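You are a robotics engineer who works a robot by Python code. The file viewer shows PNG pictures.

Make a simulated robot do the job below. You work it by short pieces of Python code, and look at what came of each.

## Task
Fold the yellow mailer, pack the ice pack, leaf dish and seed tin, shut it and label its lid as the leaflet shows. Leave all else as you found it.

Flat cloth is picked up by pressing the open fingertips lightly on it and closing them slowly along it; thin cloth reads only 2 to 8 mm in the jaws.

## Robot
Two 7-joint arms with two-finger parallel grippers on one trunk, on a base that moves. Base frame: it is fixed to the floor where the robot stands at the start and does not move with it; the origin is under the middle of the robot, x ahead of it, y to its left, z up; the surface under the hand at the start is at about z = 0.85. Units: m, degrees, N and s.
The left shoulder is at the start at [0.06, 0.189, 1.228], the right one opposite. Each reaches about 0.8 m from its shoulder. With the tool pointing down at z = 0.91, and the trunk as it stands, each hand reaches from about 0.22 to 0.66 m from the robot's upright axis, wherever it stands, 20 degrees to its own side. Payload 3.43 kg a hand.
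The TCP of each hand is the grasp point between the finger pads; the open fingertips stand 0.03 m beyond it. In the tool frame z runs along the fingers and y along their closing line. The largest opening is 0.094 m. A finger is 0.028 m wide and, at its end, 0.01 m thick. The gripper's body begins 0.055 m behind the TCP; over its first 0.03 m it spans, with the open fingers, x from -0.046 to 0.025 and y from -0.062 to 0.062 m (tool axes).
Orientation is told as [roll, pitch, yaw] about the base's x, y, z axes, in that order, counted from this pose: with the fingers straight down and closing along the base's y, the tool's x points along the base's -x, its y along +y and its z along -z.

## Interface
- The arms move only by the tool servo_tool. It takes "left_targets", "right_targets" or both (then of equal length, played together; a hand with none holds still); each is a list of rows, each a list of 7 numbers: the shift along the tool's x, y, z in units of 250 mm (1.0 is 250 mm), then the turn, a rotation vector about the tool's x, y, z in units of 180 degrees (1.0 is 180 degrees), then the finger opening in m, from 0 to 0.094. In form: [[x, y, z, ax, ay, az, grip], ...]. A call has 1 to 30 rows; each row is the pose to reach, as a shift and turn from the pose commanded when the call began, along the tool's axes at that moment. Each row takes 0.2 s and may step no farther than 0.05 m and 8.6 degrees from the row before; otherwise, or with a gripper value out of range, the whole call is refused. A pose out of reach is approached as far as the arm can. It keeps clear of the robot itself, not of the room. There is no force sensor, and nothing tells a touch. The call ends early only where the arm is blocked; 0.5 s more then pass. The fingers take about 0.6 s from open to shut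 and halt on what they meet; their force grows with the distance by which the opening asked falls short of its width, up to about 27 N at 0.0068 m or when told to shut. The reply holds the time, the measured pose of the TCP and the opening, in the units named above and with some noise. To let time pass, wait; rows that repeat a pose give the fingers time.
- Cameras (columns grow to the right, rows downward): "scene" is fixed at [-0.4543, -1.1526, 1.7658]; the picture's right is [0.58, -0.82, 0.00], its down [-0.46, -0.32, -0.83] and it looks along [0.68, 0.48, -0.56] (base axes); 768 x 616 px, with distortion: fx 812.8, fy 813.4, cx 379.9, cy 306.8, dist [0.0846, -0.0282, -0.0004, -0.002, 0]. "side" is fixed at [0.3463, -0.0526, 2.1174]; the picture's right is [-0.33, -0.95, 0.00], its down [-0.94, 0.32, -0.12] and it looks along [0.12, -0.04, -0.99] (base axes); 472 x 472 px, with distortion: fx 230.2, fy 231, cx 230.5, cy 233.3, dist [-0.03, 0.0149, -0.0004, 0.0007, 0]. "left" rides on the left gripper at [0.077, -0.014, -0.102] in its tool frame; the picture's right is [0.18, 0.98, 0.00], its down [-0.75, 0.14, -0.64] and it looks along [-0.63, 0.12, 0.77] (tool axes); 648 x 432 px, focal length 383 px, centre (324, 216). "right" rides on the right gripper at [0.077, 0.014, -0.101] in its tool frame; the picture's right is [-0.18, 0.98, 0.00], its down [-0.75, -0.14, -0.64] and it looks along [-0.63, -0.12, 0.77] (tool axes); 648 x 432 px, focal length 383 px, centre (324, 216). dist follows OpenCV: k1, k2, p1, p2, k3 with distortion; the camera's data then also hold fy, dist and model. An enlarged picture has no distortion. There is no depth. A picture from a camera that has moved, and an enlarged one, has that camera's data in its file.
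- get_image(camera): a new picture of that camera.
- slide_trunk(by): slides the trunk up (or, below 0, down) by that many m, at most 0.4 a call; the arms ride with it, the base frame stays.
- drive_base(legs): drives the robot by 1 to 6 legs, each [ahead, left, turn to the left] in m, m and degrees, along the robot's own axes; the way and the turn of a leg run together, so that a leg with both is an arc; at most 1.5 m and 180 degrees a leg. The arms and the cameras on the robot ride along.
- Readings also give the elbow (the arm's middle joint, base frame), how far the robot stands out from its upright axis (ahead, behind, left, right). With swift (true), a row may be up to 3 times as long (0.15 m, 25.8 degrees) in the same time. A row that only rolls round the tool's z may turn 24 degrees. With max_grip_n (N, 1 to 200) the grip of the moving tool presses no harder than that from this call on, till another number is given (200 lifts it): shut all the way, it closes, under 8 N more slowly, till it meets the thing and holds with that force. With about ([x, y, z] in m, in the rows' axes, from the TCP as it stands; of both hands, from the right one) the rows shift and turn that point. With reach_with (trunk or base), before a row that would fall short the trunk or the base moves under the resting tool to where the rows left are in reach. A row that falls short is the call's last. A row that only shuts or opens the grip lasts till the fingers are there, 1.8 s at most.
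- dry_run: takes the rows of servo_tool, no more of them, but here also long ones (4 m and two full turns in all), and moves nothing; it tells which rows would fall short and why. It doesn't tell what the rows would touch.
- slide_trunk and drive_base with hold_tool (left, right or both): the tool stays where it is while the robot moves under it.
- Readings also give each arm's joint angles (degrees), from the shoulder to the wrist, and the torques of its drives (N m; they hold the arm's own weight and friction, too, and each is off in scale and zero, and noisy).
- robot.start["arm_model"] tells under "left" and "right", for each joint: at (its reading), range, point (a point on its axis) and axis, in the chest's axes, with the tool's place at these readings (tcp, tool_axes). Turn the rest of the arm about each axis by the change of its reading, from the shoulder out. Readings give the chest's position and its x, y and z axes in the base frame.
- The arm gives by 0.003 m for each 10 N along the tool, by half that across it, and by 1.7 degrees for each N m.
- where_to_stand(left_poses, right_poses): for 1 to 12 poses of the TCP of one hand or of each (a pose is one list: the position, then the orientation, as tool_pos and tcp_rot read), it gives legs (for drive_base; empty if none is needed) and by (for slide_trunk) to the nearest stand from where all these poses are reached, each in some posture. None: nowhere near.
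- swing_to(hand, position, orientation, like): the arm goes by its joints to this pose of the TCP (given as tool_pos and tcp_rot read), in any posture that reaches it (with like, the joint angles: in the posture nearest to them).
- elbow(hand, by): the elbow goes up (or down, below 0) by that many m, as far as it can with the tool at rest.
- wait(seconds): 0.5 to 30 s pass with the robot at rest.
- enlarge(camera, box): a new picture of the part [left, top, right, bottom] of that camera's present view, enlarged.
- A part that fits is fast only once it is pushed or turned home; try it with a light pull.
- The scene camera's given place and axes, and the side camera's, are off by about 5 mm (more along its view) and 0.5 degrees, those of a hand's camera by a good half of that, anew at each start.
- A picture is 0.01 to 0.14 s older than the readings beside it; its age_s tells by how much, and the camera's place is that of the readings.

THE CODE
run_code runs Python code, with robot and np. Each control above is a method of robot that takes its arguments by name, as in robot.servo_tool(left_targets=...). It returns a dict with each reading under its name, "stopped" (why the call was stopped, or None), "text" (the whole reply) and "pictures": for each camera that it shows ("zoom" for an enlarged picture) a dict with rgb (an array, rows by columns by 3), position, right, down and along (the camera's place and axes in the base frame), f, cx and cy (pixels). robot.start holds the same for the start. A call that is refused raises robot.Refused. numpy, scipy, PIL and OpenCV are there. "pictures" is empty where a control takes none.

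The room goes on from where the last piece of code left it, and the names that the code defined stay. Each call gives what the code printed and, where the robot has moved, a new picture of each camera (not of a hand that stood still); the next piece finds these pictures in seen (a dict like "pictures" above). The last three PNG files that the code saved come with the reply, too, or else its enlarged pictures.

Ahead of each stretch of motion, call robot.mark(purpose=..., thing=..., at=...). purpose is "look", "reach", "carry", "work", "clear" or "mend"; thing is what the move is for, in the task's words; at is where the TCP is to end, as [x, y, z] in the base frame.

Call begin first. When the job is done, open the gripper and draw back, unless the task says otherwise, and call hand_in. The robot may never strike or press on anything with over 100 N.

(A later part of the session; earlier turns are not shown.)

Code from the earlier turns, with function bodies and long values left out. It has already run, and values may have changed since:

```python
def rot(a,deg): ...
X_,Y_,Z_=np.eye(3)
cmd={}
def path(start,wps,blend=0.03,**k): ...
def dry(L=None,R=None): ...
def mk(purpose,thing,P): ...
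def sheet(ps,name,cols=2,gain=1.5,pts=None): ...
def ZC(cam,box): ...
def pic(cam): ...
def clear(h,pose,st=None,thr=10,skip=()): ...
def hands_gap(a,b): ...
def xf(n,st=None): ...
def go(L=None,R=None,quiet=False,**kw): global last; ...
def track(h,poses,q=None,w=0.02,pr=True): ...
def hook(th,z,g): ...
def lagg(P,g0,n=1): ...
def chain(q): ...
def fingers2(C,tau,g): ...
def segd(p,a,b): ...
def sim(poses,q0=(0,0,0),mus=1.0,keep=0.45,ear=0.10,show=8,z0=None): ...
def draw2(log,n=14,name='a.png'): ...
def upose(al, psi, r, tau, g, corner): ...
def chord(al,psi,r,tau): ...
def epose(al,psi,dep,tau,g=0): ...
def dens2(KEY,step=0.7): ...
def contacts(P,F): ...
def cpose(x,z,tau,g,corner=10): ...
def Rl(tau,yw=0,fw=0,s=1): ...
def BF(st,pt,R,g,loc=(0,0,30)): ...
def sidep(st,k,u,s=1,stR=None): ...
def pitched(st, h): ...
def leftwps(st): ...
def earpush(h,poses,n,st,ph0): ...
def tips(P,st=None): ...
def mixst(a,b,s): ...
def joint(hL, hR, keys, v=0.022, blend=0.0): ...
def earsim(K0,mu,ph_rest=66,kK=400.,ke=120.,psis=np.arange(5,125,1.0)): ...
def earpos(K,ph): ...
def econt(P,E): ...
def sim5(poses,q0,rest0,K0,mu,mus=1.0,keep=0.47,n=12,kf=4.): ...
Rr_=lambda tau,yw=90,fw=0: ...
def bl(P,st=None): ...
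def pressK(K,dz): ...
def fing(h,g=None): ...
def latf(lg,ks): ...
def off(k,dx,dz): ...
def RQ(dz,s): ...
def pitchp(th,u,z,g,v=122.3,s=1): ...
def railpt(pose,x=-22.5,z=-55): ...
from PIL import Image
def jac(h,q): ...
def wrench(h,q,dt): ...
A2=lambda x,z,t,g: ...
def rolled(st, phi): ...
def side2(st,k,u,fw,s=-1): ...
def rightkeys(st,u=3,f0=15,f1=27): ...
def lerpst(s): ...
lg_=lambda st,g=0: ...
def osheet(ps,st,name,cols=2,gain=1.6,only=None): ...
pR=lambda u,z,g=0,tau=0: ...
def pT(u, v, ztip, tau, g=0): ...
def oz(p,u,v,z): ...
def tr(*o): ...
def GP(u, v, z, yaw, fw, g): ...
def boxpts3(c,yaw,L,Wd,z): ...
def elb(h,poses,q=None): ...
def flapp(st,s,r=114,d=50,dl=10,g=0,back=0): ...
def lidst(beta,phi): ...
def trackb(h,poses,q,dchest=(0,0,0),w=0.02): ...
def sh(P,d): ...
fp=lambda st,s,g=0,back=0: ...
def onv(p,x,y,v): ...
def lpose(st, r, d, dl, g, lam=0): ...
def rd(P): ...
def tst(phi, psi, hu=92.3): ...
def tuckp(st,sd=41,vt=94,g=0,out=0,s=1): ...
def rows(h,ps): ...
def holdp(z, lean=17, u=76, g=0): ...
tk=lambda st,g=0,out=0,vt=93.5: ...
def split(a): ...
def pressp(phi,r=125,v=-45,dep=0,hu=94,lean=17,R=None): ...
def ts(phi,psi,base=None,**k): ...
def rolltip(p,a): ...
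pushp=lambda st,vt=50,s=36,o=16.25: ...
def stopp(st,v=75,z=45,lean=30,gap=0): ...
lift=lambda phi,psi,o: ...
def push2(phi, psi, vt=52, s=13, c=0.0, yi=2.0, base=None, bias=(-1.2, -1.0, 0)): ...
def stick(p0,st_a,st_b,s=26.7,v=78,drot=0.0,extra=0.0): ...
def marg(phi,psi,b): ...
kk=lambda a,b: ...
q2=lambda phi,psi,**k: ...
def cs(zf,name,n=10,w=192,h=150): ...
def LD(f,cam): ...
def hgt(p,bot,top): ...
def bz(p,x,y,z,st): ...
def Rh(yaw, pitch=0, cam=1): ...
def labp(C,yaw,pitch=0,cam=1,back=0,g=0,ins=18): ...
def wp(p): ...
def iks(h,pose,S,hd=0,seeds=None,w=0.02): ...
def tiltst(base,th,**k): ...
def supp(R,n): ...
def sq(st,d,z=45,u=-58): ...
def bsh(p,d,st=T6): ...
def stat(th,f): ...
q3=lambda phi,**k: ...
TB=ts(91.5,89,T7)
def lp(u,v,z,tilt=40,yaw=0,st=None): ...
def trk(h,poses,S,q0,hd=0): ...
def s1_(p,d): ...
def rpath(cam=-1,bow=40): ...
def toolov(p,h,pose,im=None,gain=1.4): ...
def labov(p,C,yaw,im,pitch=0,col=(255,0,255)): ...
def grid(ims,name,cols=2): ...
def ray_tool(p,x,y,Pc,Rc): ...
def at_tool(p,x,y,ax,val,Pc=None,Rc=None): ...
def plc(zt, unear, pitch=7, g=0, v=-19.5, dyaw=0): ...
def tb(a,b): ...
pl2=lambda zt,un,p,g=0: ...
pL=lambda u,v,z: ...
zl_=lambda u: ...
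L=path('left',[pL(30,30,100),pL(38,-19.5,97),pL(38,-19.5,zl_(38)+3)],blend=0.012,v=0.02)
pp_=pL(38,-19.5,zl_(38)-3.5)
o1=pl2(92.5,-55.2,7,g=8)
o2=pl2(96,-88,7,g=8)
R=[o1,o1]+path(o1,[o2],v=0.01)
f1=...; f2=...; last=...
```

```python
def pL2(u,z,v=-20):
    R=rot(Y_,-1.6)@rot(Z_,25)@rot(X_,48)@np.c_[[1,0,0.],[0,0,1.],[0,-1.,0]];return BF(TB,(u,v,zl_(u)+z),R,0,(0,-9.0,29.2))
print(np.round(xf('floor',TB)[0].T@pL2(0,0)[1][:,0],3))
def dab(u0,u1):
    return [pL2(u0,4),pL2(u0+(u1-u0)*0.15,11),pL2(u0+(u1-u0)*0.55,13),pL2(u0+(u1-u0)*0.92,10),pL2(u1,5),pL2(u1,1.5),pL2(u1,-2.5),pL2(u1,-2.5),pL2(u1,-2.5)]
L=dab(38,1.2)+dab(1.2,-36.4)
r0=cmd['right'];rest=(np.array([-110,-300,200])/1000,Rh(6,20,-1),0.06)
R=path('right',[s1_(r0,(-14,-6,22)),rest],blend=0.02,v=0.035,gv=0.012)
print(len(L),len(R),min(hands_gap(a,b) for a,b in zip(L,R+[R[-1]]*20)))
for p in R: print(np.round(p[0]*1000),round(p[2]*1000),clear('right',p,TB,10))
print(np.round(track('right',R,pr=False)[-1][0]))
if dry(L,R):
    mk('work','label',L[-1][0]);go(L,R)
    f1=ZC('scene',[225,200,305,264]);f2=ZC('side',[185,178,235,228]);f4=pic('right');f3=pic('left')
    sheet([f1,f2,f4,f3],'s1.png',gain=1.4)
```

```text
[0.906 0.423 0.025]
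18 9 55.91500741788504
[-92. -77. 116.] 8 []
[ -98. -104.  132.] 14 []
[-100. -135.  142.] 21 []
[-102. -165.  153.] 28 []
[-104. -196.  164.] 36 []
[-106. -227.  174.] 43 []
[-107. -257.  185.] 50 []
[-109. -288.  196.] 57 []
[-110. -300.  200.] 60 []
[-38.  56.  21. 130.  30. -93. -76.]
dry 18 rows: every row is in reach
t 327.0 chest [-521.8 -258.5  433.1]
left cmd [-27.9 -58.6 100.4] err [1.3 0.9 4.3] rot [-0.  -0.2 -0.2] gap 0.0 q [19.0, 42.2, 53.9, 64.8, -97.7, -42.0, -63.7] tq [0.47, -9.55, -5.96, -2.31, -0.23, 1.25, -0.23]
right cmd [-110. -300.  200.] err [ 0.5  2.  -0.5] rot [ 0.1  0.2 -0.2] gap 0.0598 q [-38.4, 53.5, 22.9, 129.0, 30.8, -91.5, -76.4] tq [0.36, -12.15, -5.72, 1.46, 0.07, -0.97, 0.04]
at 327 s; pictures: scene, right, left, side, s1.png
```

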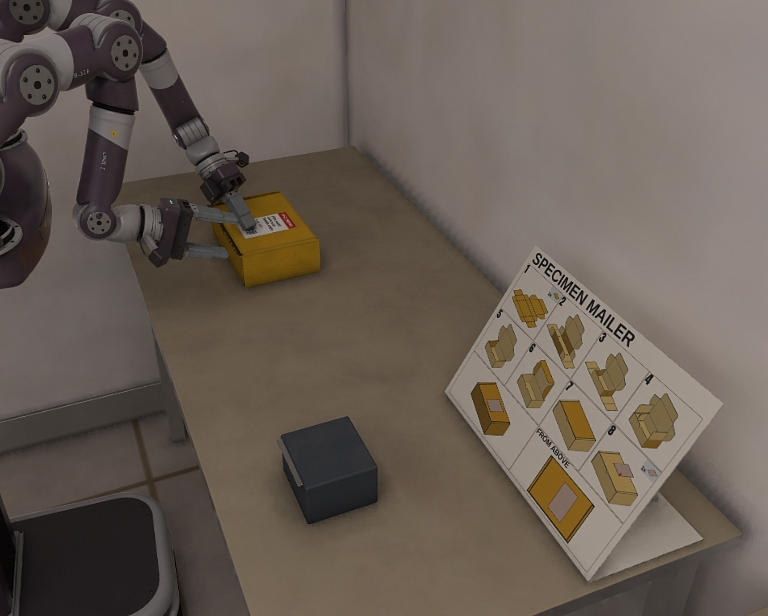

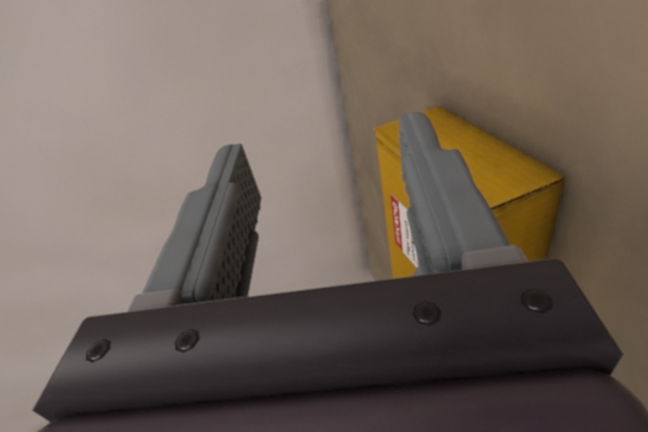

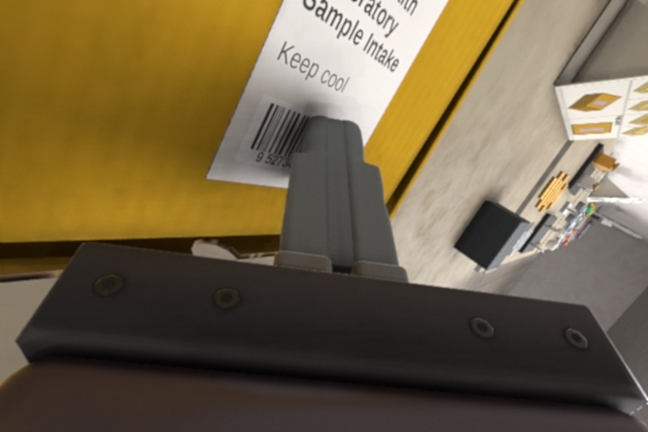

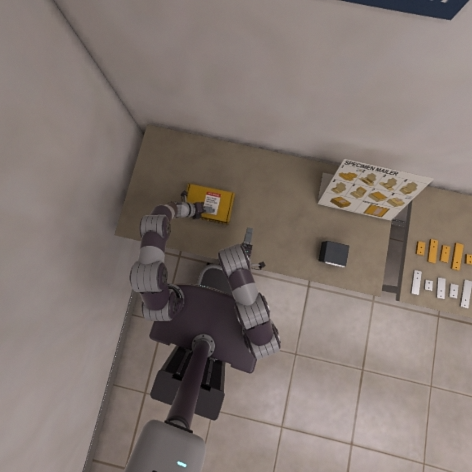

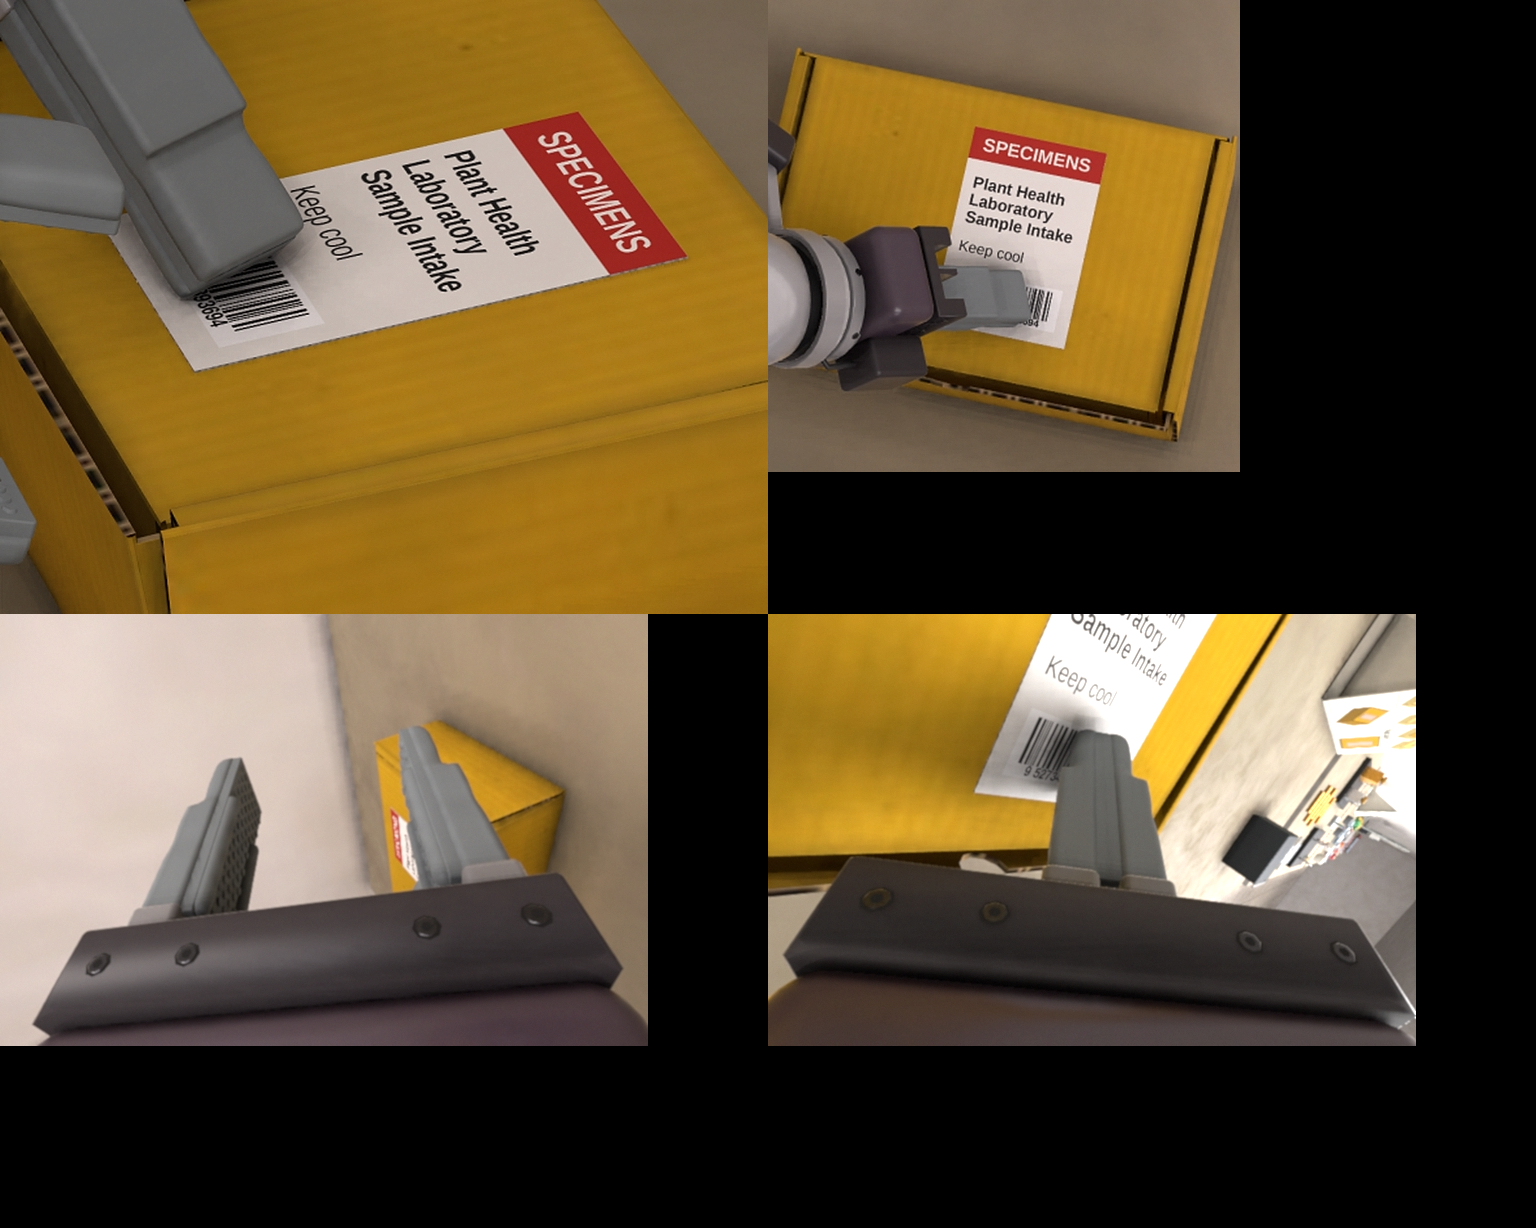

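```python
z1=ZC('scene',[240,218,280,250]);z2=ZC('scene',[262,205,302,237]);z3=ZC('left',[180,60,360,200]);z4=ZC('left',[220,0,460,160])
sheet([z1,z2,z3,z4],'s1.png',gain=1.4)
```

```text
at 327 s; pictures: s1.png
```

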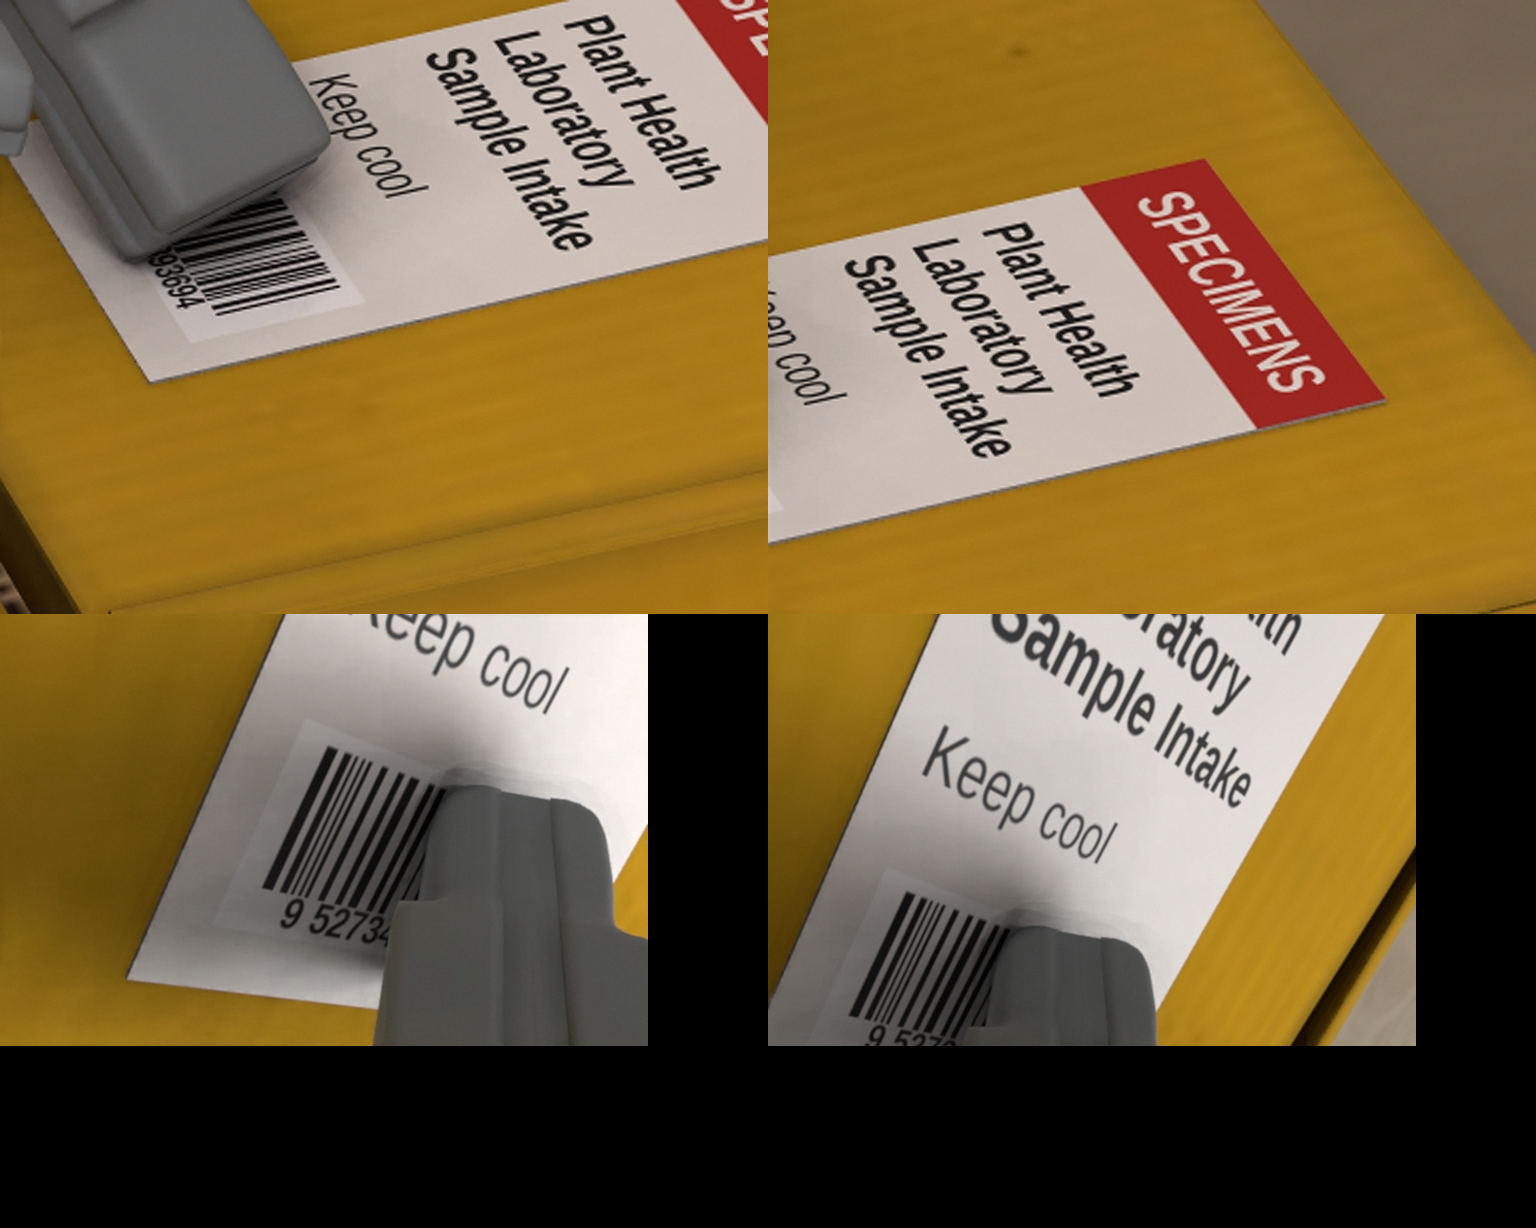

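```python
l0=cmd['left'];restL=(np.array([-75,110,235])/1000,l0[1],0.06)
L=path('left',[s1_(l0,(0,2,28)),restL],blend=0.018,v=0.032,gv=0.012)
for p in L: print(np.round(p[0]*1000),round(p[2]*1000),clear('left',p,TB,8))
if dry(L):
    mk('clear','mailer',restL[0]);go(L)
    f1=ZC('scene',[195,180,335,292]);f2=ZC('side',[175,172,243,240]);z1=ZC('scene',[232,212,278,249]);f3=pic('left')
    sheet([f1,f2,z1,f3],'s1.png',gain=1.4)
```

```text
[-28. -57. 118.] 0 []
[-33. -40. 139.] 6 []
[-39. -17. 154.] 14 []
[-46.   7. 169.] 23 []
[-52.  30. 184.] 31 []
[-59.  54. 199.] 40 []
[-66.  77. 214.] 48 []
[-72. 101. 229.] 57 []
[-75. 110. 235.] 60 []
dry 9 rows: every row is in reach
t 330.0 chest [-520.9 -256.2  432.1]
left cmd [-75. 110. 235.] err [ 0.7 -2.8  0.3] rot [ 0.1 -0.2  0.1] gap 0.0601 q [42.7, 30.5, 40.2, 74.2, -127.7, -57.7, -50.4] tq [-0.02, -14.9, -9.54, -4.09, 0.39, -0.44, -0.27]
at 330 s; pictures: scene, left, side, s1.png
```

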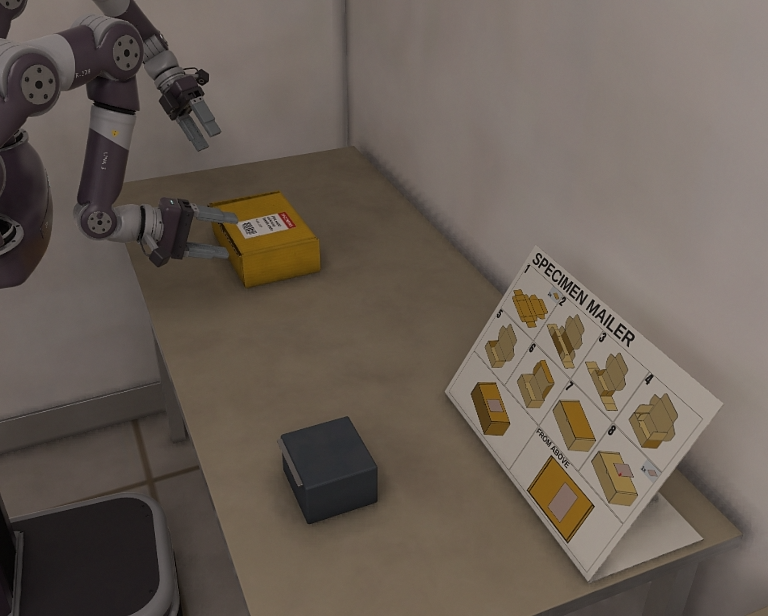

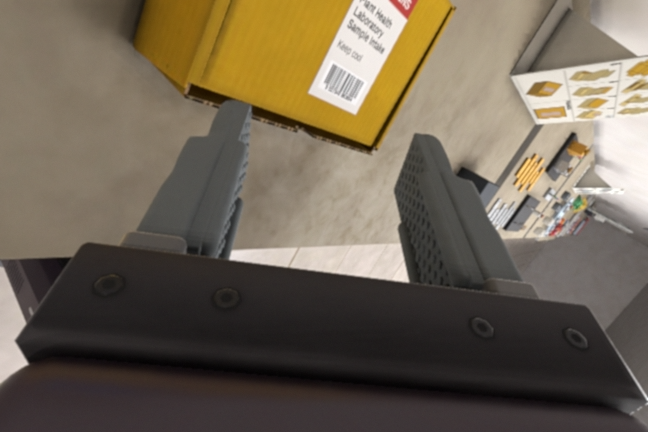

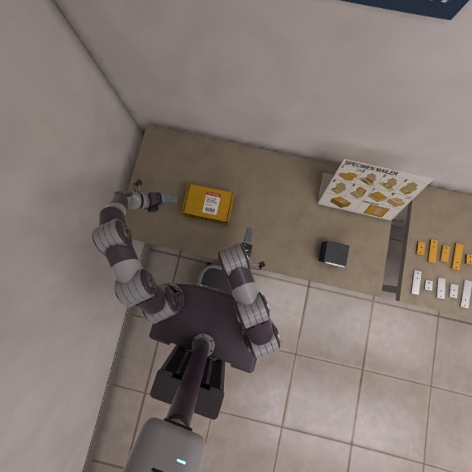

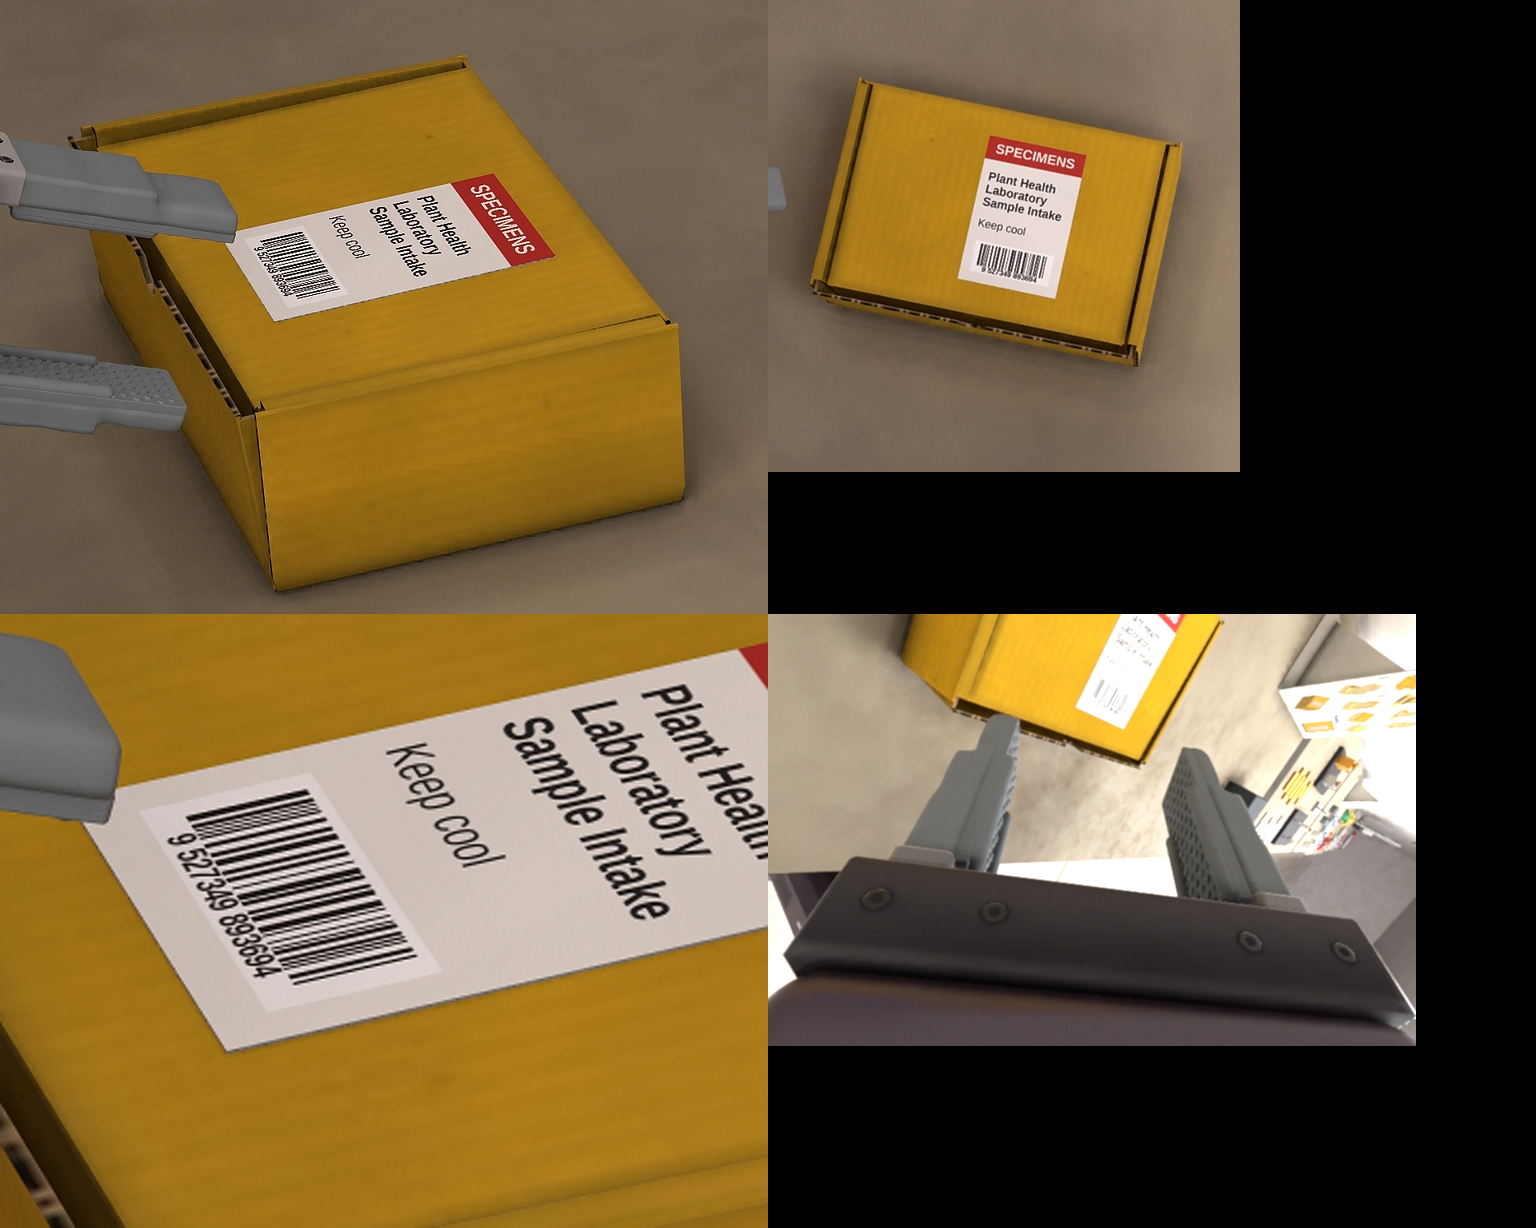

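```python
C_=[]
for nm,a_,b_ in (('nearR',(275,321),(1055-768,298)),('farR',(555,257),(1086-768,155)),('farL',(494,174),(990-768,136))):
    x,e=tb((f1,)+a_,(f2,)+b_);C_.append(x);print(nm,x,e)
print('centre',(C_[0]+C_[2])/2,'skew',np.degrees(np.arctan2(*(C_[1]-C_[0])[[1,0]])))
print('lid BR',*tb((f1,659,316),(f2,1166-768,146)),'lid BL',*tb((f1,466,69),(f2,873-768,84)))
lf_=ZC('scene',[430,235,740,595]);n1=ZC('scene',[250,405,390,517])
a=Image.fromarray(robot.start['pictures']['scene']['rgb']).crop((250,235,768,616));b=Image.fromarray(robot.get_image(camera='scene')['pictures']['scene']['rgb']).crop((250,235,768,616))
grid([Image.fromarray(np.clip(lf_['rgb']*1.4,0,255).astype(np.uint8)),Image.fromarray(np.clip(ZC('scene',[455,370,615,550])['rgb']*1.4,0,255).astype(np.uint8)),a,b],'s1.png')
```

```text
nearR [-54.5 -57.5  76.8] [0.2 0.2]
farR [ 58.  -56.8  79.5] [0.1 0.1]
farL [57.7 17.9 79.9] [0.6 0.6]
centre [  1.6  -19.8   78.35] skew 0.356502471784245
lid BR [  78.9 -115.    78.3] [0.9 0.9] lid BL [ 78.4 115.   78.8] [0.3 0.3]
at 330 s; pictures: s1.png
```

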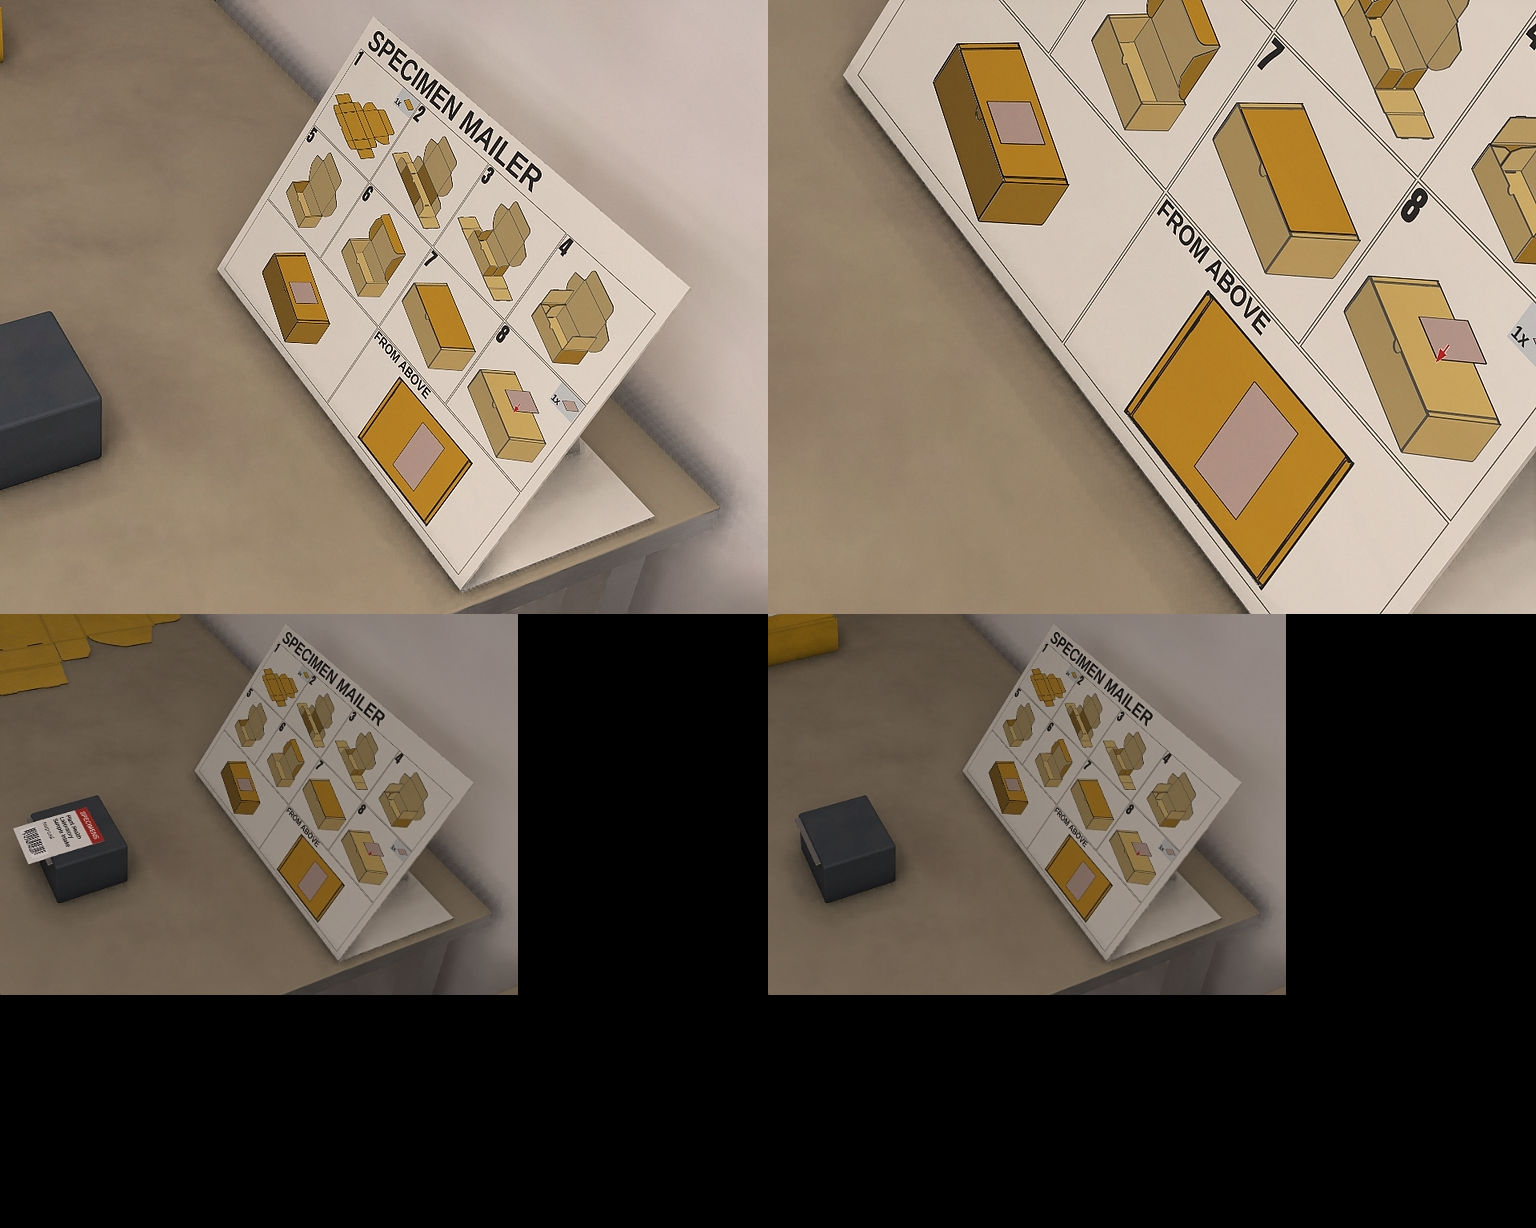

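Request:
hand_in()

```text
Handed in.
```

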